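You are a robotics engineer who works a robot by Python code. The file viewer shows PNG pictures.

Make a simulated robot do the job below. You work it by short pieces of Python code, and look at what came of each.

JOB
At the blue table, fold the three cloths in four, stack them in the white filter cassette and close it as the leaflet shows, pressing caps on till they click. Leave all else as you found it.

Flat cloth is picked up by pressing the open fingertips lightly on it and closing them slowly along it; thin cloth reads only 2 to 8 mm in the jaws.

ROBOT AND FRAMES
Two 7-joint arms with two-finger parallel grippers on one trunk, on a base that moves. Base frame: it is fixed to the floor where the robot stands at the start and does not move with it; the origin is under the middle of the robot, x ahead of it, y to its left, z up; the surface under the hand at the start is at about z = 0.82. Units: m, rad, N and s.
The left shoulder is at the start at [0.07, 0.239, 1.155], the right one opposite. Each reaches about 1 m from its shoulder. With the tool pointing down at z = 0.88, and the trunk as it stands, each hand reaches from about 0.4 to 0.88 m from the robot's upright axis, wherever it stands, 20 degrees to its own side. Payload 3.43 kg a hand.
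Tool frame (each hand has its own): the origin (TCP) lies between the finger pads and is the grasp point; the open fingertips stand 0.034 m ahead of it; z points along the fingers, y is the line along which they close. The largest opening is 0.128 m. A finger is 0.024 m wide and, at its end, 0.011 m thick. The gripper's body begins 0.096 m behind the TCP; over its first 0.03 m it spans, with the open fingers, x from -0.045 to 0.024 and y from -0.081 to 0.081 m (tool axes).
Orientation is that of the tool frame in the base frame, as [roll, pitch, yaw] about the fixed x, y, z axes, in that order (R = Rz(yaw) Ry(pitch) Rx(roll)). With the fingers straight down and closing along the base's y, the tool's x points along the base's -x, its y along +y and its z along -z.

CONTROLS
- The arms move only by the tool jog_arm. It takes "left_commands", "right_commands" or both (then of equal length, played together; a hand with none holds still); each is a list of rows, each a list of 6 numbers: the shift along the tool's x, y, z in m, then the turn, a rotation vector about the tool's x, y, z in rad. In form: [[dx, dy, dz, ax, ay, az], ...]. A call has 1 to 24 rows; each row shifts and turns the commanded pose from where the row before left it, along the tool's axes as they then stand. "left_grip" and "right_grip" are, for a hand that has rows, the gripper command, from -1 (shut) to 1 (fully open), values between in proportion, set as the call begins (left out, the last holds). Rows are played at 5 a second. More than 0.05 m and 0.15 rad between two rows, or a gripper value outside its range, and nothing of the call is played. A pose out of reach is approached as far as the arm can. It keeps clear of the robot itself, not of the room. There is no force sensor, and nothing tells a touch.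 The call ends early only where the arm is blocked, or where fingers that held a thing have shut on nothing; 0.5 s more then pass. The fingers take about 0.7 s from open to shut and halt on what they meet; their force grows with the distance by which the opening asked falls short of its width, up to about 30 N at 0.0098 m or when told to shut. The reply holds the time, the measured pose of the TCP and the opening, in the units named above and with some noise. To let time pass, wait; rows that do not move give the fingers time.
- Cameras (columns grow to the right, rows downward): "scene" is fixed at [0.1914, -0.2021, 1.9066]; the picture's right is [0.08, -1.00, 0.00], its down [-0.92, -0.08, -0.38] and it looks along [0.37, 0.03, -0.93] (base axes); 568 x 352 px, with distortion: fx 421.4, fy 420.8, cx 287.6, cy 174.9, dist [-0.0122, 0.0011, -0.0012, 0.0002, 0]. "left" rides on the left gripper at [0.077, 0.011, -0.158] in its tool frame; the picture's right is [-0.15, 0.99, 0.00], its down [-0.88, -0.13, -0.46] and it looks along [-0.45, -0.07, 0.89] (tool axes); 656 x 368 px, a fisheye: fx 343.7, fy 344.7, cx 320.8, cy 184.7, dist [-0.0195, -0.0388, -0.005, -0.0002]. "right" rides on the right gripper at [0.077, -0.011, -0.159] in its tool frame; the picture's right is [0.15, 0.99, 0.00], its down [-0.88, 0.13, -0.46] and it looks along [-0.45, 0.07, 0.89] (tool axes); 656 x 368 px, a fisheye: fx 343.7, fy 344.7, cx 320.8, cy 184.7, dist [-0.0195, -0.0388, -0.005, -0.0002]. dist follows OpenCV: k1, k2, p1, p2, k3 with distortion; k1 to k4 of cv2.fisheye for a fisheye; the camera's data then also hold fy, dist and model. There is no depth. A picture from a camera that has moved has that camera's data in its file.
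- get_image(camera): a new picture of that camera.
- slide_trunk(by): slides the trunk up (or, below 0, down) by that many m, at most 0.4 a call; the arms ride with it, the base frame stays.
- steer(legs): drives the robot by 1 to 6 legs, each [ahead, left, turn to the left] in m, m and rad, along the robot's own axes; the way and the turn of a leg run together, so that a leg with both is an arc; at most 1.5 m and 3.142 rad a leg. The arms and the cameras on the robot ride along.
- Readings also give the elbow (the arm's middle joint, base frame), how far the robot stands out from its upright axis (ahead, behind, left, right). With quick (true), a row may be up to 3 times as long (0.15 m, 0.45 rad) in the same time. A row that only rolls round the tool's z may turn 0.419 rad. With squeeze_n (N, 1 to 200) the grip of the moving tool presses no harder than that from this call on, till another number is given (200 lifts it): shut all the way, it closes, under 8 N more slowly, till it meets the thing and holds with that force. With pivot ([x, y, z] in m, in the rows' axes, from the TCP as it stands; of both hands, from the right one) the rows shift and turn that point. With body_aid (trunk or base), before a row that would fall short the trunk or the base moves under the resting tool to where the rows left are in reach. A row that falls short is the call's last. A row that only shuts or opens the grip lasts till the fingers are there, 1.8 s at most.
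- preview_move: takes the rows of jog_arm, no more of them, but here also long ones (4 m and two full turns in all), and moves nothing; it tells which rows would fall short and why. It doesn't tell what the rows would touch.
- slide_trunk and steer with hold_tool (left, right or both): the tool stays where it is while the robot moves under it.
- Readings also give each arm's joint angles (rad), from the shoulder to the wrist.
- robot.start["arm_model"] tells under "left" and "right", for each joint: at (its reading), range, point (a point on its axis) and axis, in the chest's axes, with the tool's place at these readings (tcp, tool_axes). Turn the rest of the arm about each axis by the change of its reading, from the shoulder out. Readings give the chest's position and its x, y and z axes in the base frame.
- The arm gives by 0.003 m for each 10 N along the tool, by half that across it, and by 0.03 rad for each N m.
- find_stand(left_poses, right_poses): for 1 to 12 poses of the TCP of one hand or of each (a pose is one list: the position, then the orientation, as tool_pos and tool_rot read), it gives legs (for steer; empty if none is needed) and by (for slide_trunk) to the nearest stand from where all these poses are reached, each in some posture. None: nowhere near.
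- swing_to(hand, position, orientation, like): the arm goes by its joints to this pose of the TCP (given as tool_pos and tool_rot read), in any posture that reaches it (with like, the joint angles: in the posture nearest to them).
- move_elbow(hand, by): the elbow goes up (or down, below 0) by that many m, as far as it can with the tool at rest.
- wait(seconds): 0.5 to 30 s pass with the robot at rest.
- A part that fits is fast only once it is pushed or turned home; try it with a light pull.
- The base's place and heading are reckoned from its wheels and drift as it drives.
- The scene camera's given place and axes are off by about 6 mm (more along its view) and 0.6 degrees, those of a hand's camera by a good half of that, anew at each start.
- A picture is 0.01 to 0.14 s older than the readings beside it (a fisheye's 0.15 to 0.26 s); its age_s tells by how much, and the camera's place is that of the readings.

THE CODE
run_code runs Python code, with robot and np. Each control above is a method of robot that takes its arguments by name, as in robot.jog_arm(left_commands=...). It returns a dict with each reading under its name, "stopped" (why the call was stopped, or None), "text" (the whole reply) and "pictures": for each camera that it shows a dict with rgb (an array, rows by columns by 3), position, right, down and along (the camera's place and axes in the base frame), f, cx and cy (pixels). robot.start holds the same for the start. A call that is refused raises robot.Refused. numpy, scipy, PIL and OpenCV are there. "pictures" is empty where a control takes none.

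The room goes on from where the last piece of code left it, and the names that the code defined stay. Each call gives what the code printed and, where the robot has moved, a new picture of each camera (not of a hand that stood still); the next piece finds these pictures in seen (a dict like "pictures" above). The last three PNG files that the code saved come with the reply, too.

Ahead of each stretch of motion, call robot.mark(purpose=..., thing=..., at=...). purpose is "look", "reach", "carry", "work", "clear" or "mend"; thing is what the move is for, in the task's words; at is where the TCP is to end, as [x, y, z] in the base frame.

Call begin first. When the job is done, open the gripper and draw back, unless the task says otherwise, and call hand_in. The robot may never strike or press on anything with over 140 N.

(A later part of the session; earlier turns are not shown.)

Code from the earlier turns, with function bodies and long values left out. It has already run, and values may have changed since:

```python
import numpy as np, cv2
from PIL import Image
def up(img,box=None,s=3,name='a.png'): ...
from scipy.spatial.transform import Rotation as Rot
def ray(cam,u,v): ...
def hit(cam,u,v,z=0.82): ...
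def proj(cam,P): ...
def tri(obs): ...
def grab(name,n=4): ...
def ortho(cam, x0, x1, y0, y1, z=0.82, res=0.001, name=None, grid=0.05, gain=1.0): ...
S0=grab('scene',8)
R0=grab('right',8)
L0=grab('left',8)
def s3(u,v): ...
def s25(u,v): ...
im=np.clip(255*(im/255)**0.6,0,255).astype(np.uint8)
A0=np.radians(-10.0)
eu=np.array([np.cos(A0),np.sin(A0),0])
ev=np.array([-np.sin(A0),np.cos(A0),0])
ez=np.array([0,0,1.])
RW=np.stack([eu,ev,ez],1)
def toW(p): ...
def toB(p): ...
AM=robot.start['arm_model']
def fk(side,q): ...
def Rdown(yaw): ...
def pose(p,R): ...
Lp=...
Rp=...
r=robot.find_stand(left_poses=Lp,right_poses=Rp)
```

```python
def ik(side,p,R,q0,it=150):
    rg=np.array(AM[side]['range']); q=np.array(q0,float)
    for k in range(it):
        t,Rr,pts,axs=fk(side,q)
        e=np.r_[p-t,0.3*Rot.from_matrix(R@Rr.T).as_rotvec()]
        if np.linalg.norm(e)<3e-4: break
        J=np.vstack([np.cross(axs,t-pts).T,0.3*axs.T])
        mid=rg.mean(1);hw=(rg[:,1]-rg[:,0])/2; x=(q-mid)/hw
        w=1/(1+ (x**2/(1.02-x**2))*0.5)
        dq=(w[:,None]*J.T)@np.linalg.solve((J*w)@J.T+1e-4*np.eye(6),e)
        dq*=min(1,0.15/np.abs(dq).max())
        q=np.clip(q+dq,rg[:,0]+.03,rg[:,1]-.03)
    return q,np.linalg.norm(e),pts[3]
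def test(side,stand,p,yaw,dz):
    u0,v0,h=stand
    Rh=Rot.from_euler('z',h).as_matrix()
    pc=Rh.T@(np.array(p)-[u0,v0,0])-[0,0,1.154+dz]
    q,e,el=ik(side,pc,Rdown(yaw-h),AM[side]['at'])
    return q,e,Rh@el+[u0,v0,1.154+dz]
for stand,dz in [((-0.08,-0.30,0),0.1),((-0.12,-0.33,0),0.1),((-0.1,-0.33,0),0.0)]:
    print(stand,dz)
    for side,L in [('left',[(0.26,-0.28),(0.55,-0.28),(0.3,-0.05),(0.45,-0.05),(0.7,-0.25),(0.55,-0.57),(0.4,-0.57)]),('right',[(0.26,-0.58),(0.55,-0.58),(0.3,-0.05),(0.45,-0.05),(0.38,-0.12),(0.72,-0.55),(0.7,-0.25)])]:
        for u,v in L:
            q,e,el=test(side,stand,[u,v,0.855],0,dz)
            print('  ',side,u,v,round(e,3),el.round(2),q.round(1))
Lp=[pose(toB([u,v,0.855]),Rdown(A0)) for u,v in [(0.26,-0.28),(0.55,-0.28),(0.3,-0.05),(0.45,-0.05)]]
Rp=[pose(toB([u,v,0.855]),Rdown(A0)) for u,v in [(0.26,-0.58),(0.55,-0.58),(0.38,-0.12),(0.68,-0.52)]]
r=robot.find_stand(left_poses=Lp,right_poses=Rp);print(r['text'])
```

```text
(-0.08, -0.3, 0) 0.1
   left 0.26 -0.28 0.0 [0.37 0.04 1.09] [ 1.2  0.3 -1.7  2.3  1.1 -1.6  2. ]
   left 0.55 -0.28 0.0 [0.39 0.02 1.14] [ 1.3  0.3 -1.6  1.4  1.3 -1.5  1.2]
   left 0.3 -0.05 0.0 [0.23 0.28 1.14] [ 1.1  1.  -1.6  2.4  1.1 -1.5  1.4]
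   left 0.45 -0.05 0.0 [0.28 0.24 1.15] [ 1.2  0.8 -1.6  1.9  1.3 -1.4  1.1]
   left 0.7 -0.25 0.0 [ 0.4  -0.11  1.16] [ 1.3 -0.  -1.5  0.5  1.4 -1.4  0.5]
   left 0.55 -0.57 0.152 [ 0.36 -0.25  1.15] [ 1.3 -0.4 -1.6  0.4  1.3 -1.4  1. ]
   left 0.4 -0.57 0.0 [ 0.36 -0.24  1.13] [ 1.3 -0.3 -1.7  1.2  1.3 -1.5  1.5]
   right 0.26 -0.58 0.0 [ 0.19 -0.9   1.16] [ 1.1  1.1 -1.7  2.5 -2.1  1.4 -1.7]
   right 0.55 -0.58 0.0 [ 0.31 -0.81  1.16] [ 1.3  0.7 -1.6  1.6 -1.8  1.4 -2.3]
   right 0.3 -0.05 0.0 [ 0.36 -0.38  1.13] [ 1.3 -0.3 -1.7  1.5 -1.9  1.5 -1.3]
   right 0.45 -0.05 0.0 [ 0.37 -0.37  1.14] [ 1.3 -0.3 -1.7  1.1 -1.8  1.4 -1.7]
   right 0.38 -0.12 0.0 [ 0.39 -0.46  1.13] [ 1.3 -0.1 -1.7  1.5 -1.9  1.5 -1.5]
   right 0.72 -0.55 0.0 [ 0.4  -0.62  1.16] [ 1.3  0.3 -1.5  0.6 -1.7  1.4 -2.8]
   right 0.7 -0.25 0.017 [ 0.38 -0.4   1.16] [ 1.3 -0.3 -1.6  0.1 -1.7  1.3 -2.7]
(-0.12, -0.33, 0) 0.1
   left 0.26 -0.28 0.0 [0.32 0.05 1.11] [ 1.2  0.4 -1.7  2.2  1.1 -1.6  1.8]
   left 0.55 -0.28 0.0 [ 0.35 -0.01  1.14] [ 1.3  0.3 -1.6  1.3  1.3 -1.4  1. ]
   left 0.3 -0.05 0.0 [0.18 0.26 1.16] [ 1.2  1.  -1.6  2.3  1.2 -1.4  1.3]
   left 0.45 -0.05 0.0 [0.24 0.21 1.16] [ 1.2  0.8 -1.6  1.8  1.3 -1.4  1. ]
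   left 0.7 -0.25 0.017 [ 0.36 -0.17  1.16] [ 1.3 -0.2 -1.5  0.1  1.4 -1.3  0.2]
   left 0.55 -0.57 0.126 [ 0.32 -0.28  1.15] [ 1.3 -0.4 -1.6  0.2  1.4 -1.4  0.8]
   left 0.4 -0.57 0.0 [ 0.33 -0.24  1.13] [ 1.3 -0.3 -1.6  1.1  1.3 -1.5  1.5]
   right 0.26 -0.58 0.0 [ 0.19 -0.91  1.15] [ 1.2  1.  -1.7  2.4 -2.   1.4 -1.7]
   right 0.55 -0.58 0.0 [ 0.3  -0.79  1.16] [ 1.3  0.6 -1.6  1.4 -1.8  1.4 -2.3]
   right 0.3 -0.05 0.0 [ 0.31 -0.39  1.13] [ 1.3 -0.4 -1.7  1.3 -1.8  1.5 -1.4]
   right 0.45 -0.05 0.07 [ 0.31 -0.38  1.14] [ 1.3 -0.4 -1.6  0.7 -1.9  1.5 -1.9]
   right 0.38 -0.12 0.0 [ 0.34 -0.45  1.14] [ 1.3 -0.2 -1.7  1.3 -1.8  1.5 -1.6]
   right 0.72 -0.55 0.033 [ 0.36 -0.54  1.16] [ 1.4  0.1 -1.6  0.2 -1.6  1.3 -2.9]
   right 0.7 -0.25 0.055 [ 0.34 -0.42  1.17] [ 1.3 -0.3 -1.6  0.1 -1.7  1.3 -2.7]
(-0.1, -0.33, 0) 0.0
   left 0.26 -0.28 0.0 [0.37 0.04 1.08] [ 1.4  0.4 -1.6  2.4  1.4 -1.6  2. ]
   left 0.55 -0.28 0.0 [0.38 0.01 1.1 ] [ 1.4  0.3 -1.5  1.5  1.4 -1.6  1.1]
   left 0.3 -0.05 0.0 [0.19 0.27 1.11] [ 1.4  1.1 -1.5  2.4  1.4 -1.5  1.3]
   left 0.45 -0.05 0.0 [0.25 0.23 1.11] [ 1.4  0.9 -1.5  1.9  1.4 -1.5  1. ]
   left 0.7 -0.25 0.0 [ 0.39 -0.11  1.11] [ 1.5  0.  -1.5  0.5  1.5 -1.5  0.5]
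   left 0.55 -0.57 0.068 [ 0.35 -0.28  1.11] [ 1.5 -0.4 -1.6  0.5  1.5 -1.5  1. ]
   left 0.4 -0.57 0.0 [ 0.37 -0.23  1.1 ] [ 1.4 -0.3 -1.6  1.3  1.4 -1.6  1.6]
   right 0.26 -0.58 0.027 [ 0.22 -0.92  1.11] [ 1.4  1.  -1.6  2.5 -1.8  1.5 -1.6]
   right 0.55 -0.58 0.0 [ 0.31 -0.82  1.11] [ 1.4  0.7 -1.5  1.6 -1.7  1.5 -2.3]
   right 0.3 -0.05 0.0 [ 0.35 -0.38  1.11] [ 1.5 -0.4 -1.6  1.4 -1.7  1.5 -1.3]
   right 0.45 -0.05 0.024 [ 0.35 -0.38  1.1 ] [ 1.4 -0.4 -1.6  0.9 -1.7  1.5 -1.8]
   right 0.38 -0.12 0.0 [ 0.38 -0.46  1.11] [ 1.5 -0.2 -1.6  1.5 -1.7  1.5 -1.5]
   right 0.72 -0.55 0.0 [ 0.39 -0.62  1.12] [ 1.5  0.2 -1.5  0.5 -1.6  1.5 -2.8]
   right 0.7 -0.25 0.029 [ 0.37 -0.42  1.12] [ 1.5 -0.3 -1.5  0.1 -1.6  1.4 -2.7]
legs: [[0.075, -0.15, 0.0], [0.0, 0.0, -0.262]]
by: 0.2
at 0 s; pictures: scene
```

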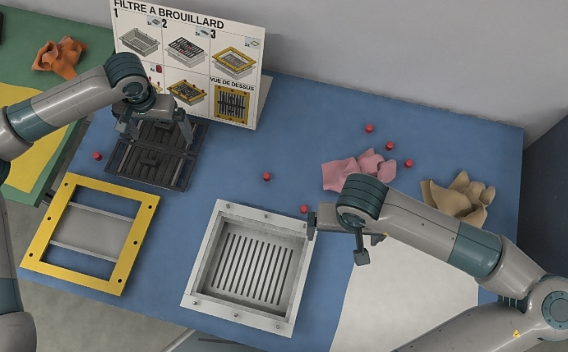

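```python
import itertools
LS=[(0.26,-0.28,.855),(0.55,-0.28,.855),(0.41,-0.57,.855),(0.38,0.03,.87),(0.45,-0.04,.87),(0.7,-0.17,.855),(0.45,-0.27,1.2)]
RS=[(0.26,-0.58,.855),(0.55,-0.58,.855),(0.26,-0.28,.855),(0.38,-0.10,.87),(0.31,-0.04,.87),(0.75,-0.55,.87),(0.72,-0.3,.87),(0.45,-0.58,1.2)]
res=[]
for u0,v0,h,dz in itertools.product([-0.06,-0.02],[-0.2,-0.27,-0.33],[0,-0.15],[0.1,0.2]):
    worst=[];els=[]
    for side,L in [('left',LS),('right',RS)]:
        for p in L:
            q,e,el=test(side,(u0,v0,h),p,0,dz); rg=np.array(AM[side]['range'])
            m=min((q-rg[:,0]).min(),(rg[:,1]-q).min())
            if e>1e-3 or m<0.08: worst.append((side[0],p[:2],round(e,3),round(m,2)))
            if side=='right': els.append(np.hypot(max(0,0.53-el[0]),max(0,el[1]+0.76)))
    print(u0,v0,h,dz,'elbow-cab',round(min(els),2),worst)
```

```text
-0.06 -0.2 0 0.1 elbow-cab 0.22 [('l', (0.41, -0.57), np.float64(0.191), np.float64(0.03)), ('r', (0.26, -0.58), np.float64(0.0), np.float64(0.07)), ('r', (0.75, -0.55), np.float64(0.032), np.float64(0.03))]
-0.06 -0.2 0 0.2 elbow-cab 0.25 [('l', (0.41, -0.57), np.float64(0.235), np.float64(0.03)), ('l', (0.7, -0.17), np.float64(0.003), np.float64(0.14)), ('r', (0.75, -0.55), np.float64(0.07), np.float64(0.03)), ('r', (0.72, -0.3), np.float64(0.001), np.float64(0.14))]
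-0.06 -0.2 -0.15 0.1 elbow-cab 0.25 [('l', (0.41, -0.57), np.float64(0.061), np.float64(0.03)), ('r', (0.75, -0.55), np.float64(0.073), np.float64(0.03)), ('r', (0.72, -0.3), np.float64(0.009), np.float64(0.17))]
-0.06 -0.2 -0.15 0.2 elbow-cab 0.27 [('l', (0.41, -0.57), np.float64(0.11), np.float64(0.03)), ('r', (0.75, -0.55), np.float64(0.084), np.float64(0.06)), ('r', (0.72, -0.3), np.float64(0.031), np.float64(0.18))]
-0.06 -0.27 0 0.1 elbow-cab 0.21 [('l', (0.41, -0.57), np.float64(0.043), np.float64(0.03)), ('r', (0.26, -0.58), np.float64(0.015), np.float64(0.03)), ('r', (0.75, -0.55), np.float64(0.0), np.float64(0.06))]
-0.06 -0.27 0 0.2 elbow-cab 0.22 [('l', (0.41, -0.57), np.float64(0.074), np.float64(0.03)), ('r', (0.75, -0.55), np.float64(0.046), np.float64(0.03)), ('r', (0.72, -0.3), np.float64(0.015), np.float64(0.18))]
-0.06 -0.27 -0.15 0.1 elbow-cab 0.23 [('r', (0.31, -0.04), np.float64(0.013), np.float64(0.03)), ('r', (0.75, -0.55), np.float64(0.053), np.float64(0.05)), ('r', (0.72, -0.3), np.float64(0.024), np.float64(0.03))]
-0.06 -0.27 -0.15 0.2 elbow-cab 0.24 [('r', (0.31, -0.04), np.float64(0.001), np.float64(0.03)), ('r', (0.75, -0.55), np.float64(0.06), np.float64(0.07)), ('r', (0.72, -0.3), np.float64(0.043), np.float64(0.03))]
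-0.06 -0.33 0 0.1 elbow-cab 0.18 [('r', (0.26, -0.58), np.float64(0.027), np.float64(0.03)), ('r', (0.31, -0.04), np.float64(0.015), np.float64(0.03)), ('r', (0.72, -0.3), np.float64(0.008), np.float64(0.15))]
-0.06 -0.33 0 0.2 elbow-cab 0.2 [('r', (0.31, -0.04), np.float64(0.01), np.float64(0.03)), ('r', (0.75, -0.55), np.float64(0.024), np.float64(0.05)), ('r', (0.72, -0.3), np.float64(0.029), np.float64(0.08))]
-0.06 -0.33 -0.15 0.1 elbow-cab 0.22 [('l', (0.26, -0.28), np.float64(0.0), np.float64(0.05)), ('r', (0.26, -0.58), np.float64(0.0), np.float64(0.07)), ('r', (0.38, -0.1), np.float64(0.016), np.float64(0.03)), ('r', (0.31, -0.04), np.float64(0.116), np.float64(0.03)), ('r', (0.75, -0.55), np.float64(0.033), np.float64(0.07)), ('r', (0.72, -0.3), np.float64(0.061), np.float64(0.03))]
-0.06 -0.33 -0.15 0.2 elbow-cab 0.22 [('r', (0.38, -0.1), np.float64(0.02), np.float64(0.03)), ('r', (0.31, -0.04), np.float64(0.114), np.float64(0.03)), ('r', (0.75, -0.55), np.float64(0.046), np.float64(0.09)), ('r', (0.72, -0.3), np.float64(0.073), np.float64(0.03))]
-0.02 -0.2 0 0.1 elbow-cab 0.17 [('l', (0.41, -0.57), np.float64(0.174), np.float64(0.03)), ('r', (0.26, -0.58), np.float64(0.026), np.float64(0.03)), ('r', (0.26, -0.28), np.float64(0.011), np.float64(0.03))]
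-0.02 -0.2 0 0.2 elbow-cab 0.21 [('l', (0.41, -0.57), np.float64(0.207), np.float64(0.03)), ('r', (0.75, -0.55), np.float64(0.002), np.float64(0.03))]
-0.02 -0.2 -0.15 0.1 elbow-cab 0.22 [('l', (0.41, -0.57), np.float64(0.051), np.float64(0.03)), ('l', (0.38, 0.03), np.float64(0.0), np.float64(0.07)), ('r', (0.26, -0.58), np.float64(0.0), np.float64(0.05)), ('r', (0.75, -0.55), np.float64(0.019), np.float64(0.03))]
-0.02 -0.2 -0.15 0.2 elbow-cab 0.25 [('l', (0.41, -0.57), np.float64(0.086), np.float64(0.03)), ('r', (0.75, -0.55), np.float64(0.064), np.float64(0.03))]
-0.02 -0.27 0 0.1 elbow-cab 0.13 [('l', (0.41, -0.57), np.float64(0.033), np.float64(0.03)), ('r', (0.26, -0.58), np.float64(0.066), np.float64(0.03))]
-0.02 -0.27 0 0.2 elbow-cab 0.17 [('l', (0.41, -0.57), np.float64(0.051), np.float64(0.03))]
-0.02 -0.27 -0.15 0.1 elbow-cab 0.19 [('r', (0.26, -0.58), np.float64(0.022), np.float64(0.03)), ('r', (0.31, -0.04), np.float64(0.019), np.float64(0.03))]
-0.02 -0.27 -0.15 0.2 elbow-cab 0.22 [('r', (0.31, -0.04), np.float64(0.0), np.float64(0.03)), ('r', (0.75, -0.55), np.float64(0.041), np.float64(0.03)), ('r', (0.72, -0.3), np.float64(0.013), np.float64(0.03))]
-0.02 -0.33 0 0.1 elbow-cab 0.11 [('l', (0.26, -0.28), np.float64(0.0), np.float64(0.06)), ('r', (0.26, -0.58), np.float64(0.078), np.float64(0.03)), ('r', (0.31, -0.04), np.float64(0.026), np.float64(0.03))]
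-0.02 -0.33 0 0.2 elbow-cab 0.14 [('r', (0.31, -0.04), np.float64(0.011), np.float64(0.03))]
-0.02 -0.33 -0.15 0.1 elbow-cab 0.17 [('l', (0.26, -0.28), np.float64(0.028), np.float64(0.03)), ('r', (0.26, -0.58), np.float64(0.031), np.float64(0.03)), ('r', (0.38, -0.1), np.float64(0.012), np.float64(0.03)), ('r', (0.31, -0.04), np.float64(0.117), np.float64(0.03)), ('r', (0.72, -0.3), np.float64(0.032), np.float64(0.03))]
-0.02 -0.33 -0.15 0.2 elbow-cab 0.2 [('r', (0.38, -0.1), np.float64(0.005), np.float64(0.03)), ('r', (0.31, -0.04), np.float64(0.105), np.float64(0.03)), ('r', (0.75, -0.55), np.float64(0.026), np.float64(0.05)), ('r', (0.72, -0.3), np.float64(0.039), np.float64(0.03))]
at 0 s; pictures: none, as the robot has not moved
```

```python
from scipy.spatial.transform import Slerp
CMD={}; LAST={}
def meas(r,s): return toW(np.array(r[s+'_tool_pos'])), RW.T@Rot.from_euler('xyz',r[s+'_tool_rot']).as_matrix()
def sync(r,sides=('left','right')):
    for s in sides: CMD[s]=meas(r,s)
def Rw(yaw=0,tilt=0,tdir=0):
    # yaw deg about the vertical; then the fingertips swing by tilt deg toward the direction tdir (deg, in table axes)
    d=np.array([np.cos(np.radians(tdir)),np.sin(np.radians(tdir)),0]); ax=np.cross([0,0,-1.],d)
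    return Rot.from_rotvec(ax*np.radians(tilt)).as_matrix()@Rdown(np.radians(yaw))
def show(r):
    LAST['r']=r
    out='t=%.1f stopped=%s'%(r['clock'],r['stopped'])
    for s in ('left','right'):
        p,R=meas(r,s); tip=p+0.034*R[:,2]
        e=(p-CMD[s][0])*1000 if s in CMD else np.zeros(3)
        ea=np.degrees(Rot.from_matrix(R@CMD[s][1].T).as_rotvec()) if s in CMD else np.zeros(3)
        out+='\n %s p=%s tip=%s err_mm=%s err_deg=%s w=%.4f q=%s el=%s'%(s[0],p.round(4),tip.round(4),e.round(1),ea.round(1),r[s+'_width'],np.round(r[s+'_joint angles'],2),toW(r[s+'_elbow']).round(2))
    print(out)
def mark(purpose,thing,at): robot.mark(purpose=purpose,thing=thing,at=[float(a) for a in toB(at)])
def camW(c):
    c=dict(c)
    for k in ('position','right','down','along'): c[k]=toW(c[k])
    return c
def G(name,n=3): return camW(grab(name,n))
sync(robot.start)
mark('reach','white cloth',CMD['right'][0]+[0,0,0.18])
r=robot.slide_trunk(by=0.18); sync(r); show(r)
print(r['text'])
R1=G('right');L1=G('left');S1=G('scene',6)
up(R1['rgb'],None,2,'r.png');up(L1['rgb'],None,2,'l.png')
```

```text
t=2.9 stopped=None
 l p=[0.6215 0.2696 1.1587] tip=[0.6216 0.2698 1.1247] err_mm=[0. 0. 0.] err_deg=[0. 0. 0.] w=0.1281 q=[ 1.63  0.53 -1.49  1.57  1.61 -1.68  1.04] el=[0.37 0.5  1.36]
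 r p=[ 0.4718 -0.226   1.1998] tip=[ 0.4717 -0.226   1.1658] err_mm=[0. 0. 0.] err_deg=[0. 0. 0.] w=0.1281 q=[ 1.75  1.11 -1.44  2.34 -1.31  1.72 -1.89] el=[ 0.39 -0.55  1.38]
clock: 2.9
left_tool_pos: [0.6589, 0.1576, 1.1587]
left_tool_rot: [3.138, 0.002, -3.14]
left_width: 0.1281
left_joint angles: [1.627, 0.534, -1.492, 1.566, 1.613, -1.677, 1.038]
left_elbow: [0.4551, 0.429, 1.36]
right_tool_pos: [0.4254, -0.3045, 1.1998]
right_tool_rot: [3.14, -0.002, 3.14]
right_width: 0.1281
right_joint angles: [1.752, 1.108, -1.445, 2.335, -1.312, 1.719, -1.89]
right_elbow: [0.285, -0.609, 1.38]
trunk travel left (down, up): [-0.815, 0.125]
robot x, y, heading: [-0.0004, 0.0007, -0.001]
stands out: [0.71, 0.3, 0.5, 0.68]
chest position: [0.0056, -0.0011, 1.3355]
chest axes: [[1.0, 0.0, -0.0042], [0.0, 1.0, 0.0008], [0.0042, -0.0008, 1.0]]
at 3 s; pictures: scene, right, left, r.png, l.png
```

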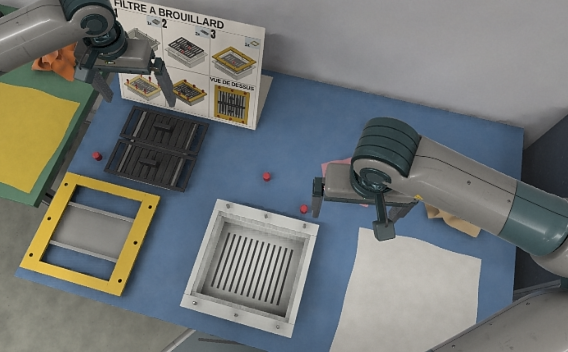

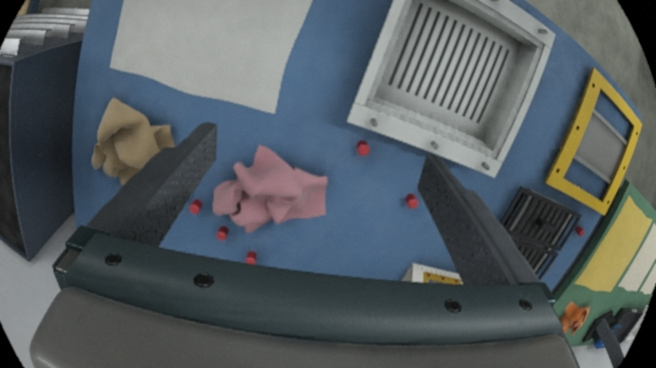

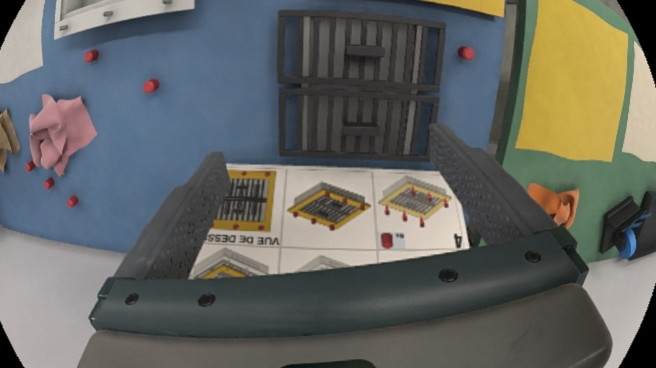

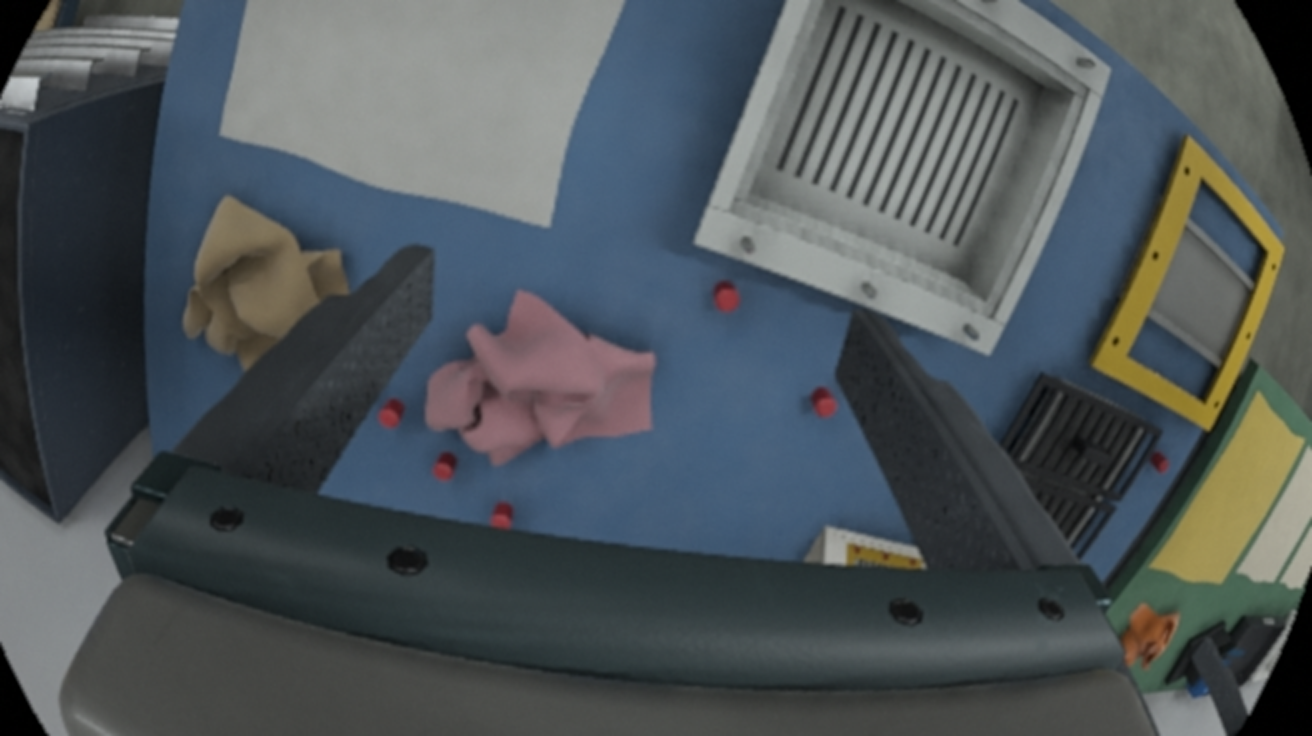

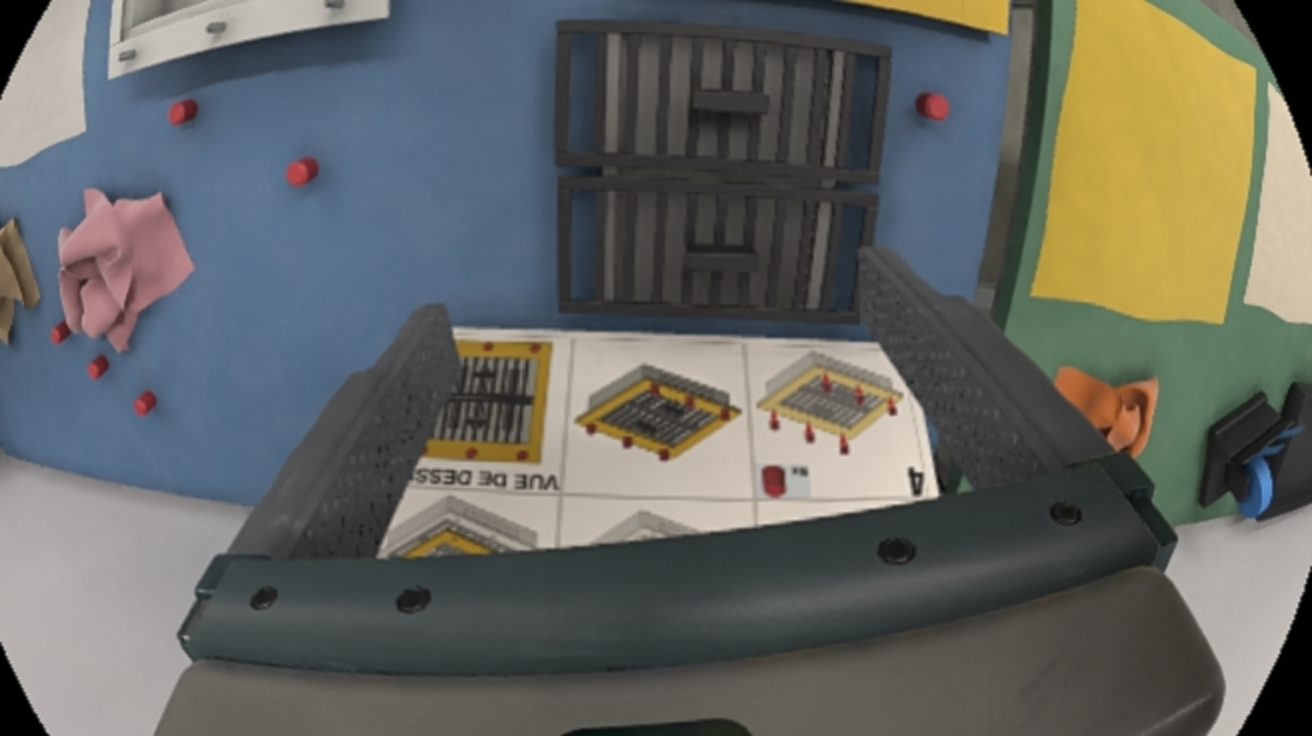

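```python
S0w,R0w,L0w=camW(S0),camW(R0),camW(L0)
mark('reach','white cloth',[0.39,-0.60,1.2])
r=robot.steer(legs=[[-0.056,-0.296,-0.1745]]); sync(r); show(r)
print(r['robot x, y, heading'],toW(r['robot x, y, heading'][:2]+[0]))
R2=G('right');L2=G('left');S2=G('scene',6)
up(R2['rgb'],None,2,'r.png');up(L2['rgb'],None,2,'l.png')
```

```text
t=5.8 stopped=None
 l p=[ 0.6289 -0.1384  1.1602] tip=[ 0.629  -0.1383  1.1262] err_mm=[0. 0. 0.] err_deg=[0. 0. 0.] w=0.1281 q=[ 1.63  0.53 -1.49  1.57  1.61 -1.68  1.04] el=[0.43 0.13 1.36]
 r p=[ 0.3939 -0.5999  1.2006] tip=[ 0.3938 -0.5999  1.1666] err_mm=[0. 0. 0.] err_deg=[0. 0. 0.] w=0.1281 q=[ 1.75  1.11 -1.44  2.34 -1.31  1.72 -1.89] el=[ 0.25 -0.9   1.38]
[-0.0814, -0.285, -0.18] [-0.03067362 -0.29480517  0.        ]
at 6 s; pictures: scene, right, left, r.png, l.png
```

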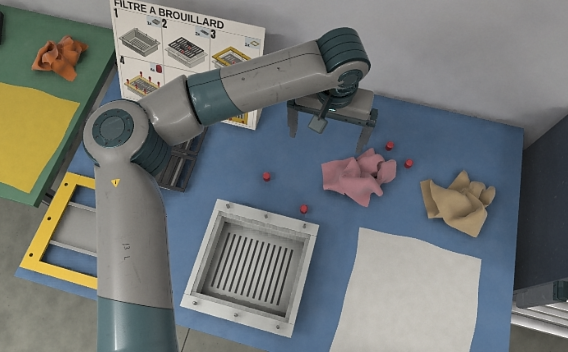

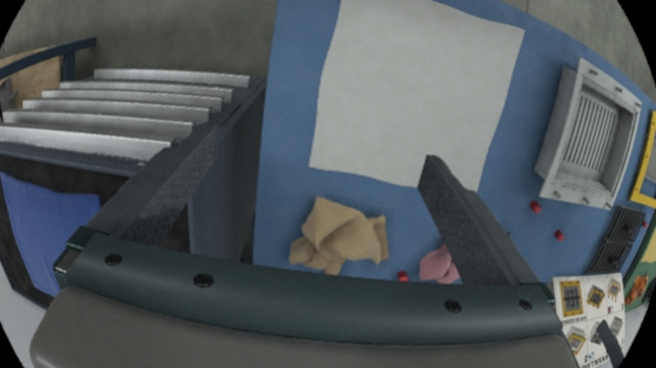

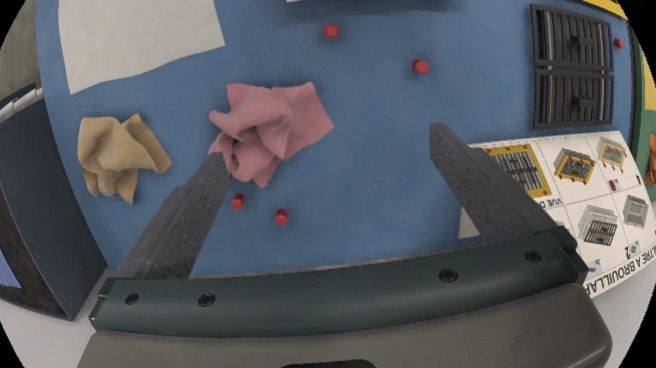

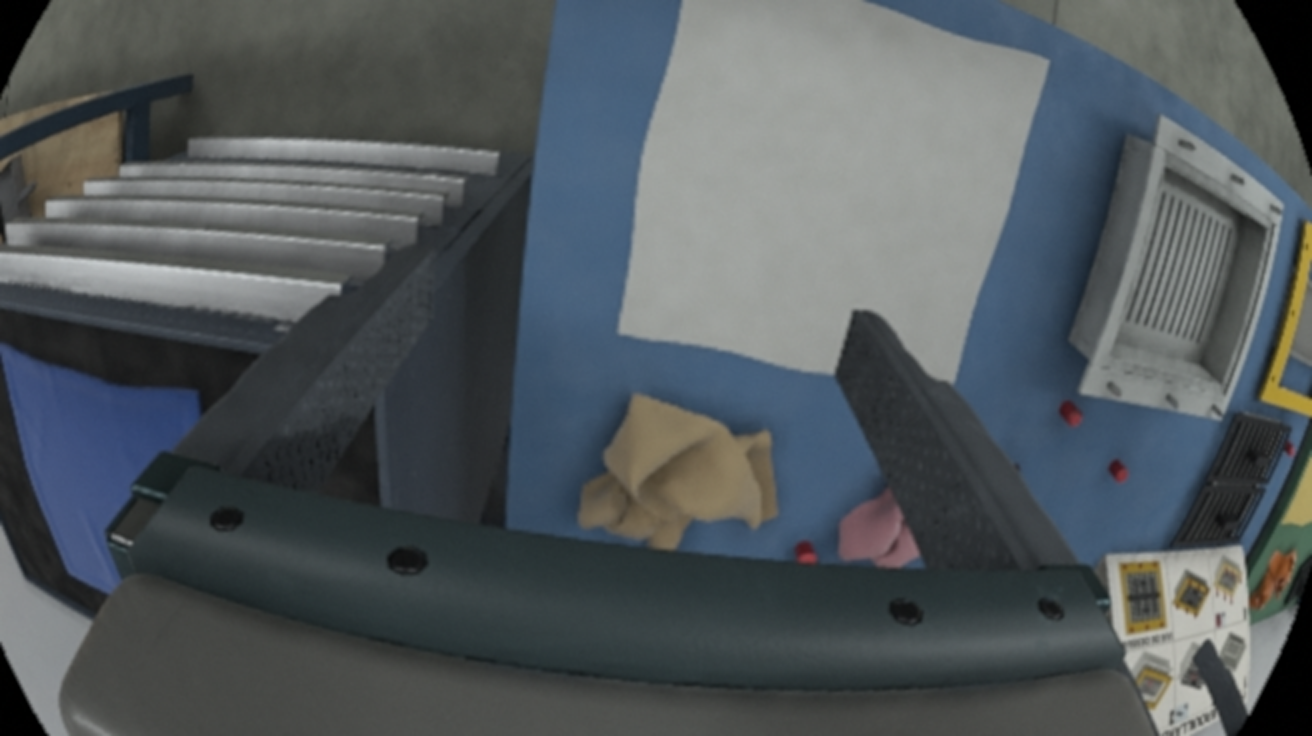

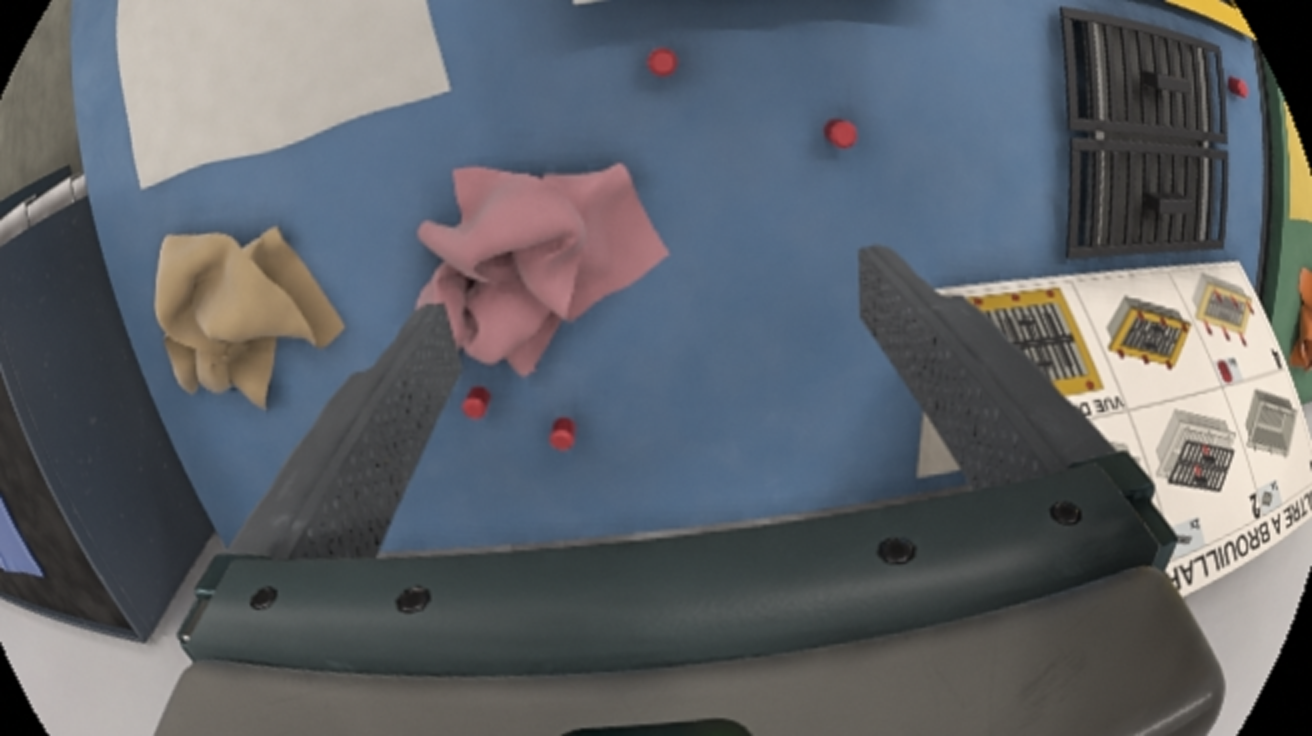

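```python
from scipy import ndimage as ndi
from scipy.optimize import least_squares
def redblobs(cam,thr=0.56,minpx=12):
    im=cv2.resize(cam['rgb'],None,fx=3,fy=3,interpolation=cv2.INTER_CUBIC).astype(float)+1
    r,g,b=im[...,0],im[...,1],im[...,2]
    m=(r>1.55*g)&(r>1.3*b)&(r>35)&(b>0.8*g)
    lab,n=ndi.label(m); out=[]
    for i,sl in enumerate(ndi.find_objects(lab)):
        mm=lab[sl]==i+1; a=mm.sum()/9
        if a>minpx:
            cy,cx=ndi.center_of_mass(mm); out.append(((cx+sl[1].start+.5)/3-.5,(cy+sl[0].start+.5)/3-.5,a))
    return out
def corner(cam,uv,win=3,ch=None):
    im=cam['rgb'].astype(np.float32); g=im[...,0] if ch is None else ch(im)
    g=cv2.resize(g,None,fx=3,fy=3,interpolation=cv2.INTER_CUBIC)
    p=np.array([[[(uv[0]+.5)*3-.5,(uv[1]+.5)*3-.5]]],np.float32)
    for w in (win*3+6,win*3+3):
        p=cv2.cornerSubPix(g,p,(w,w),(2,2),(3,50,0.01))
    return (p[0,0]+.5)/3-.5
VIEWS=dict(S=(S1,'S',0),S2=(S2,'S',0),R0=(R0w,'R',0),R1=(R1,'R',0),L0=(L0w,'L',0),L1=(L1,'L',0),R2=(R2,'R',1),L2=(L2,'L',1))
def s2(u,v): return (u+.5)/2-.5,(v+.5)/2-.5
man={
'wFL':dict(S2=(359,227),R0=s25(640,385),R1=s2(551,227),L1=s2(87,133),L2=s2(450,92)),
'wFR':dict(S2=(482,259),R0=s25(123,230),R1=s2(221,135),R2=s2(619,333),L2=s2(141,188)),
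'cFR':dict(S2=(320,224),R0=s25(903,436),R1=s2(695,244),L1=s2(109,78),R2=s2(1081,394)),
'cFL':dict(S2=s3(652,597),R0=s25(1371,594),R1=s2(990,354),L0=s25(314,22),L1=s2(389,17)),
'cNL':dict(S2=s3(541,916),R1=s2(1109,69)),
'cNR':dict(S2=s3(875,1012),R2=s2(1162,115)),
'fFR':dict(S=s3(481,589),R0=s25(1486,577),R1=s2(1094,365)),
'fNR':dict(S=s3(360,886),R0=s25(1620,238),R1=s2(1188,137)),
'fFL':dict(S=s3(203,516),R0=s25(1596,636),R1=s2(1208,430),L0=s25(1439,68),L1=s2(1007,34)),
'gNR':dict(S=s3(553,575),L0=s25(640,10),L1=s2(558,22),L2=s2(1062,8)),
'gNL':dict(S=s3(313,512),L0=s25(1268,76),L1=s2(890,47),L2=s2(1219,46)),
'pk1':dict(S2=s3(964,493),R1=s2(652,429),L1=s2(193,268),L2=s2(668,254),L0=s25(98,443)),
'tn1':dict(S2=(477,237),R0=s25(135,327),R1=s2(229,196),R2=s2(635,394)),
}
OBS=[]
for k,d in man.items():
    for vn,uv in d.items():
        ch=(lambda im:im[...,2]) if k[0]=='g' else (lambda im:im[...,0]-0.4*im[...,2])
        p=corner(VIEWS[vn][0],uv,2,ch)
        if np.hypot(*(p-uv))>2: p=np.array(uv,float);print('kept',k,vn)
        OBS.append((k,vn,p))
caps0={'c1':(0.795,-0.385),'c2':(0.74,-0.445),'c3':(0.69,-0.50),'c4':(0.618,-0.107),'c5':(0.534,-0.216),'c6':(0.64,0.38)}
for vn,(cam,_,_) in VIEWS.items():
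    B=redblobs(cam)
    for k,xy in caps0.items():
        uv=proj(cam,toW([xy[0],xy[1],0.827]))
        c=[b for b in B if np.hypot(b[0]-uv[0],b[1]-uv[1])<9]
        if len(c)==1: OBS.append((k,vn,np.array(c[0][:2])))
def tiles(obs,name,h=14,s=4):
    T=[]
    for k,vn,p in obs:
        M=np.array([[1/s,0,p[0]-h],[0,1/s,p[1]-h]])
        t=cv2.warpAffine(VIEWS[vn][0]['rgb'],M,(2*h*s,2*h*s),flags=cv2.INTER_CUBIC|cv2.WARP_INVERSE_MAP)
        cv2.circle(t,(h*s,h*s),2,(0,255,0),-1);cv2.putText(t,k+' '+vn,(2,12),0,.4,(255,255,0),1);T.append(t)
    while len(T)%12: T.append(T[0]*0)
    Image.fromarray(np.vstack([np.hstack(T[i:i+12]) for i in range(0,len(T),12)])).save(name)
tiles(OBS,'t.png')
```

```text
at 6 s; pictures: t.png
```

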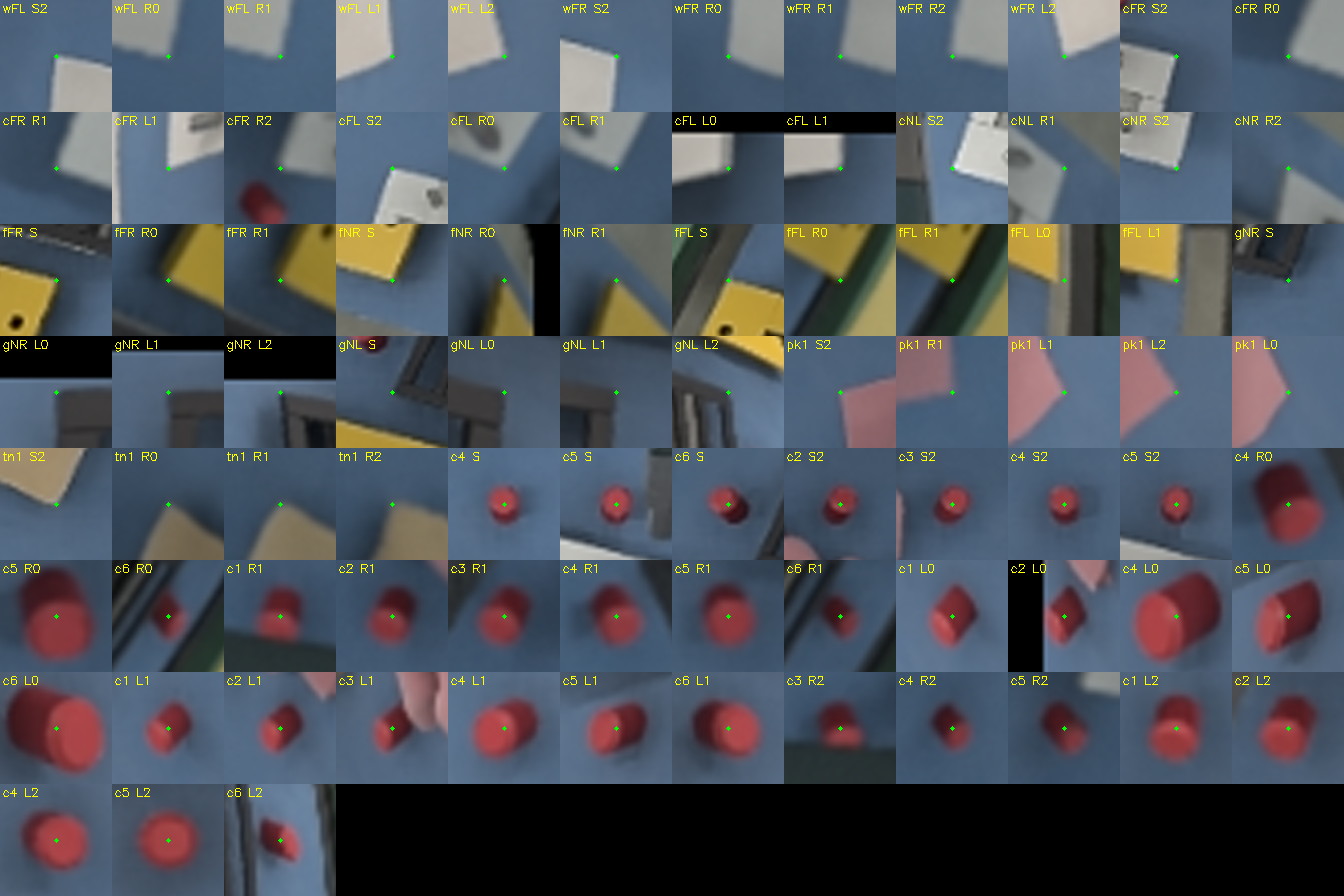

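```python
bad={('c1','R1'),('c3','L1'),('c3','R2'),('gNR','S'),('gNL','S'),('c2','L0')}
OBS=[o for o in OBS if (o[0],o[1]) not in bad and o[0]!='tn1']
def adj(cam,m,odo=None):
    c=dict(cam); Rc=np.stack([cam['right'],cam['down'],cam['along']],1)
    U,_,Vt=np.linalg.svd(Rc);Rc=U@Vt
    p=cam['position']+Rc@m[:3]; Rc=Rc@Rot.from_rotvec(m[3:6]).as_matrix()
    if odo is not None:
        Rz=Rot.from_euler('z',odo[2]).as_matrix(); p=Rz@p+[odo[0],odo[1],0]; Rc=Rz@Rc
    c['position']=p;c['right'],c['down'],c['along']=Rc.T; return c
def BA(OBS,VIEWS,extra=None,nst=1):
    names=sorted({o[0] for o in OBS}); 
    X0=[]
    for k in names: X0.append(tri([(VIEWS[vn][0],*p) for kk,vn,p in OBS if kk==k])[0])
    vn_=list(VIEWS)
    def unpack(x):
        M=dict(S=x[0:6],R=x[6:12],L=x[12:18]); odo=x[18:18+3*nst].reshape(-1,3); n0=18+3*nst
        pv=x[n0:n0+6*len(vn_)].reshape(-1,6); X=x[n0+6*len(vn_):].reshape(-1,3); return M,odo,pv,X
    def f(x):
        M,odo,pv,X=unpack(x); res=[]
        for i,vn in enumerate(vn_):
            cam,t,st=VIEWS[vn]
            c=adj(cam,M[t]+(pv[i] if t!='S' else 0),odo[st] if (t!='S' and st<nst) else None)
            idx=[j for j,o in enumerate(OBS) if o[1]==vn]
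            if idx: res.append(((proj(c,X[[names.index(OBS[j][0]) for j in idx]])-np.array([OBS[j][2] for j in idx]))/0.4).ravel())
        res.append(M['S']/np.array([.006,.006,.012,.01,.01,.01]))
        for t in 'RL': res.append(M[t]/np.array([.003,.003,.004,.006,.006,.006]))
        res.append((odo/np.array([.008,.008,.015])).ravel()); res.append((pv/np.array([.0006]*3+[.0015]*3)).ravel())
        if extra: res.append(extra(M,dict(zip(names,X))))
        return np.concatenate(res)
    x0=np.r_[np.zeros(18+3*nst+6*len(vn_)),np.ravel(X0)]
    s=least_squares(f,x0,loss='soft_l1',x_scale=0.003)
    M,odo,pv,X=unpack(s.x); C=np.linalg.inv(s.jac.T@s.jac); sd=np.sqrt(np.diag(C))
    print('rms',np.sqrt(np.mean(s.fun**2)).round(2))
    for t in M: print(t,(M[t][:3]*1000).round(1),np.degrees(M[t][3:]).round(2))
    print('odo',odo.round(4))
    sX=unpack(sd)[3]
    for k,p,e in zip(names,X,sX): print(k,p.round(4),(e*1000).round(1))
    return M,odo,dict(zip(names,X))
def ex(M,X):
    zc=[X[k][2] for k in ('c1','c2','c3','c4','c5','c6')]; zf=[X[k][2] for k in ('cFR','cFL','cNL','cNR')]; zr=[X[k][2] for k in ('fFR','fNR','fFL')]
    return np.r_[(zc-np.mean(zc))/0.0005,(zf-np.mean(zf))/0.001,(zr-np.mean(zr))/0.0015,(X['wFL'][2]-X['wFR'][2])/0.0005]
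MNT,ODO,LM=BA(OBS,VIEWS,ex)
# fingertips
for s,cam,t in (('left',L2,'L'),('right',R2,'R')):
    p,R=meas(LAST['r'],s); c=adj(cam,MNT[t]); im=cv2.resize(cam['rgb'],None,fx=4,fy=4,interpolation=cv2.INTER_CUBIC)
    for sy in (-1,1):
        for x in (-.012,.012):
            for y in (0.064,0.075):
                for z in (0.034,0):
                    for cc,col in ((c,(0,255,0)),(cam,(255,0,0))):
                        uv=(proj(cc,p+R@[x,sy*y,z])+.5)*4-.5; cv2.circle(im,tuple(int(round(a)) for a in uv),2,col,-1)
    Image.fromarray(im[400:1000,600:2100]).save(s+'.png')
```

```text
rms 0.33
S [-2.5 -2.2 -2.8] [0.05 0.07 0.05]
R [ 1.7 -0.5  1.1] [ 0.26 -0.06 -0.15]
L [-2.8  0.6 -0.3] [-0.   -0.02 -0.16]
odo [[0.0016 0.0012 0.0026]]
c1 [ 0.8502 -0.2419  0.8286] [3.5 3.6 3.3]
c2 [ 0.8102 -0.3089  0.8286] [3.3 3.4 3.3]
c3 [ 0.7692 -0.3701  0.8286] [3.3 3.4 3.3]
c4 [0.6297 0.0042 0.8287] [3.2 3.5 3.3]
c5 [ 0.565  -0.1179  0.8285] [3.  3.2 3.3]
c6 [0.5671 0.4844 0.8286] [4.3 4.9 3.3]
cFL [0.519  0.1031 0.8815] [3.2 3.6 3.2]
cFR [ 0.5173 -0.1679  0.882 ] [2.9 3.1 3.3]
cNL [0.2431 0.104  0.882 ] [3.4 3.7 3.4]
cNR [ 0.2416 -0.1652  0.882 ] [2.9 3.2 3.3]
fFL [0.4981 0.5387 0.8416] [4.4 5.1 3.5]
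fFR [0.4969 0.2632 0.8401] [3.7 4.3 3.6]
fNR [0.2272 0.2645 0.8406] [3.8 4.2 3.6]
gNL [0.5276 0.4454 0.8338] [4.1 4.8 4. ]
gNR [0.5263 0.2077 0.8334] [3.5 3.9 3.5]
pk1 [ 0.7104 -0.1327  0.8181] [3.2 3.4 3.4]
wFL [ 0.5575 -0.2731  0.8176] [2.9 3.1 3.5]
wFR [ 0.5536 -0.5961  0.8176] [3.1 3.1 3.5]
at 6 s; pictures: left.png, right.png
```

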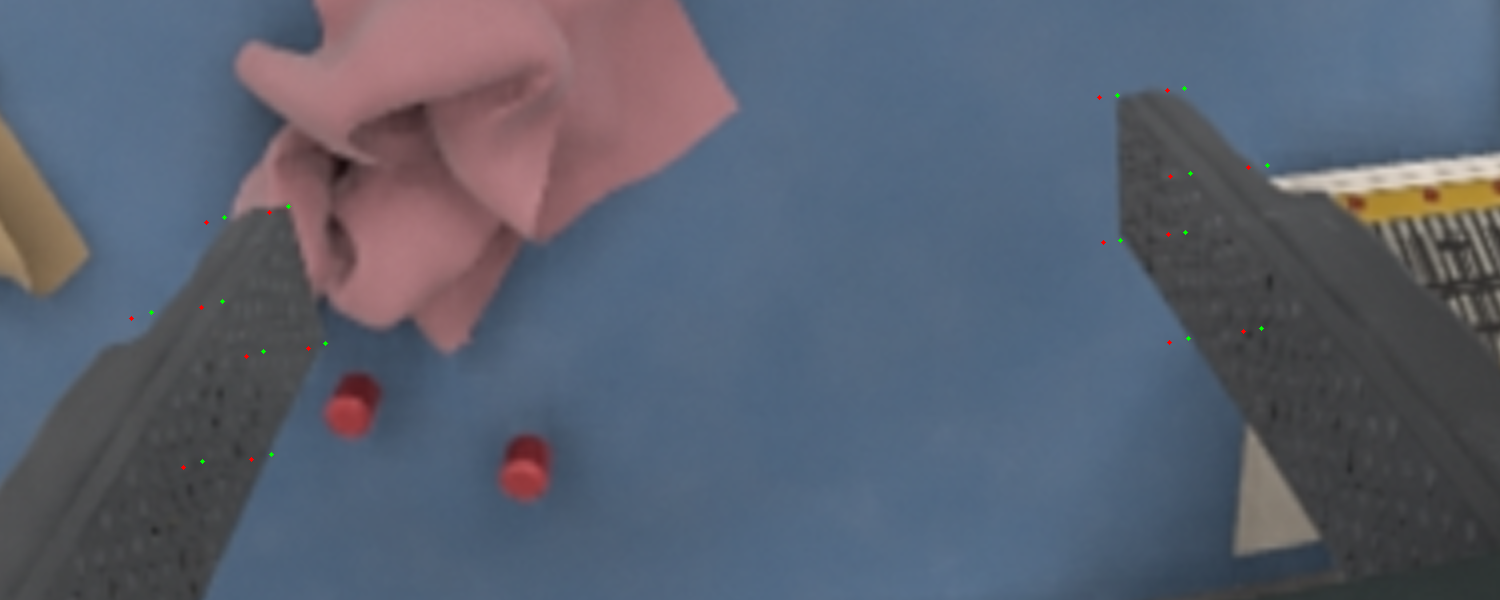

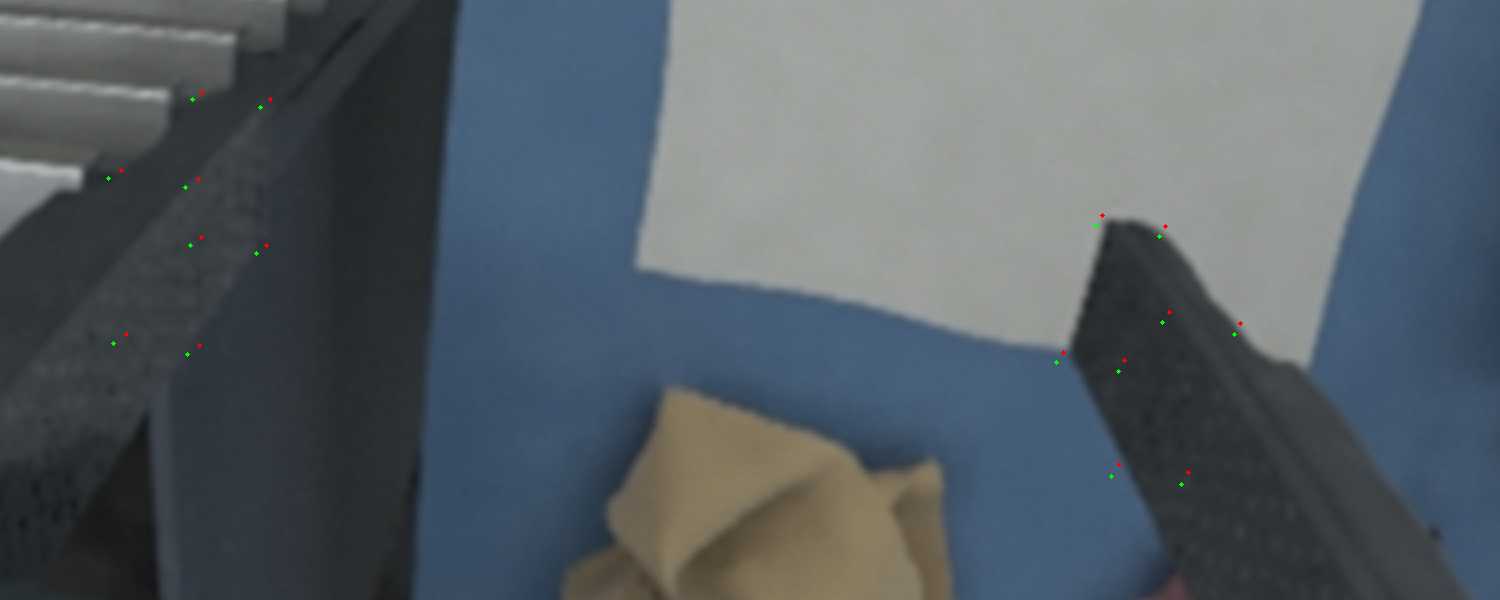

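```python
tipman={'L0':[((555,380),1,-1),((577,458),-1,-1),((1073,313),1,1),((1072,378),-1,1)],
        'R0':[((542,311),1,-1),((541,396),-1,-1),((1067,390),1,1),((1046,467),-1,1)]}
T=[]
for vn,L in tipman.items():
    for uv,sx,sy in L:
        p=np.array(s25(*uv));h=8;s=14
        M=np.array([[1/s,0,p[0]-h],[0,1/s,p[1]-h]])
        src=(L1 if (vn=='L0' and sy==1) else VIEWS[vn][0]) if False else (L2 if (vn=='L0' and sy==1) else (R1 if (vn=='R0') else VIEWS[vn][0]))
        t=cv2.warpAffine(src['rgb'],M,(2*h*s,2*h*s),flags=cv2.INTER_CUBIC|cv2.WARP_INVERSE_MAP)
        t=np.clip(t*1.5,0,255).astype(np.uint8)
        cv2.circle(t,(h*s,h*s),2,(0,255,0),-1);T.append(t)
Image.fromarray(np.vstack([np.hstack(T[:4]),np.hstack(T[4:])])).save('t.png')
```

```text
at 6 s; pictures: t.png
```

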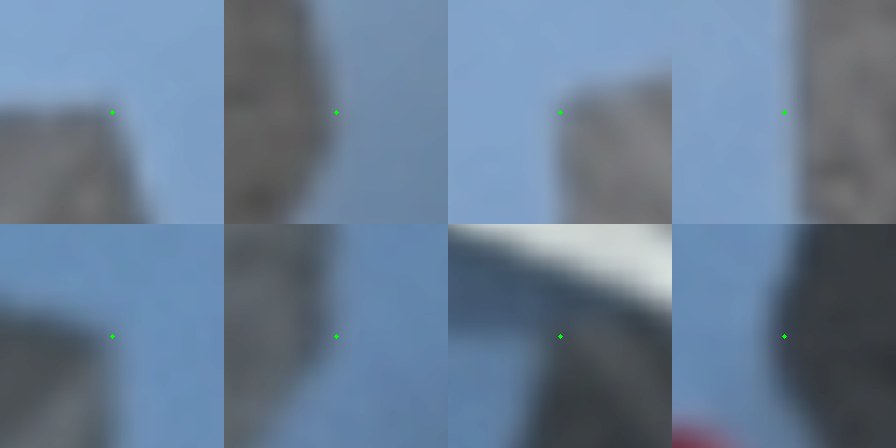

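```python
def c4(u,v): return np.array([(u+600.5)/4-.5,(v+400.5)/4-.5])
TIPS={'L':[(np.array(s25(555,380))+[.1,-.8],1,-1),(c4(325,338),-1,-1),(c4(1117,95),1,1),(c4(1119,234),-1,1)],
      'R':[(np.array(s25(542,311))+[0,-.3],1,-1),(np.array(s25(541,396))+[-.2,.8],-1,-1),(c4(1106,218),1,1),(c4(1070,350),-1,1)]}
TOOLCAM={}
for s,cam,t in (('left',L2,'L'),('right',R2,'R')):
    p,R=meas(LAST['r'],s); c=dict(cam); c['position']=R.T@(cam['position']-p)
    for k in ('right','down','along'): c[k]=R.T@cam[k]
    TOOLCAM[t]=c; print(t,c['position'].round(4),c['right'].round(3),c['along'].round(3))
def tipres(M):
    out=[]
    for t in 'LR':
        c=adj(TOOLCAM[t],M[t])
        for uv,sx,sy in TIPS[t]: out.append((proj(c,[sx*.0115,sy*.064,.034])-uv)/np.array([.6,.8 if sx>0 else 1.5]))
    return np.ravel(out)
MNT,ODO,LM=BA(OBS,VIEWS,lambda M,X:np.r_[ex(M,X),tipres(M)])
print(tipres(MNT).round(1))
def G(name,n=3): return adj(camW(grab(name,n)),MNT[name[0].upper()])
R2a=adj(R2,MNT['R']);L2a=adj(L2,MNT['L']);S2a=adj(S2,MNT['S'])
ZT=0.817
a=ortho(R2a,0.15,0.9,-0.72,0.0,z=ZT,name='o1.png');b=ortho(S2a,0.15,0.9,-0.72,0.0,z=ZT,name='o2.png')
```

```text
L [ 0.0777  0.0112 -0.1582] [-0.146  0.989  0.002] [-0.45  -0.068  0.89 ]
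R [ 0.0781 -0.0109 -0.1576] [0.146 0.989 0.001] [-0.451  0.066  0.89 ]
rms 0.34
S [-1.2 -2.2 -3.3] [ 0.08  0.02 -0.09]
R [-0.3  1.1  2. ] [ 0.25  0.03 -0.28]
L [-3.2  1.  -0.3] [-0.05  0.08 -0.29]
odo [[0.0005 0.0015 0.0024]]
c1 [ 0.8517 -0.2416  0.8284] [1.8 1.3 1.3]
c2 [ 0.8117 -0.3087  0.8283] [1.7 1.2 1.3]
c3 [ 0.7708 -0.37    0.8283] [1.8 1.2 1.3]
c4 [0.6302 0.0042 0.8285] [1.4 1.1 1.1]
c5 [ 0.5657 -0.1182  0.8282] [1.3 1.  1.2]
c6 [0.5663 0.4848 0.8283] [2.  1.9 1.3]
cFL [0.5191 0.1029 0.8813] [1.4 1.2 1. ]
cFR [ 0.5182 -0.1683  0.8817] [1.2 1.  1.2]
cNL [0.2431 0.103  0.8817] [1.5 1.8 1.5]
cNR [ 0.2422 -0.1664  0.8817] [1.3 1.5 1.4]
fFL [0.497  0.5388 0.8415] [2.1 2.2 1.9]
fFR [0.4966 0.263  0.8399] [1.7 2.1 2. ]
fNR [0.2267 0.2636 0.8404] [1.7 2.2 2. ]
gNL [0.5268 0.4456 0.8336] [2.  2.  2.7]
gNR [0.5261 0.2076 0.8332] [1.6 1.2 1.6]
pk1 [ 0.7113 -0.1326  0.8179] [1.5 1.  1.4]
wFL [ 0.5587 -0.2735  0.8171] [1.3 0.9 1.5]
wFR [ 0.5557 -0.5968  0.8172] [1.4 1.1 1.5]
[-0.  -0.1 -0.3 -0.4  0.   0.1  0.4  0.1  0.7  0.  -0.4  0.2  0.2  0.1
 -0.8  0. ]
at 6 s; pictures: o1.png, o2.png
```

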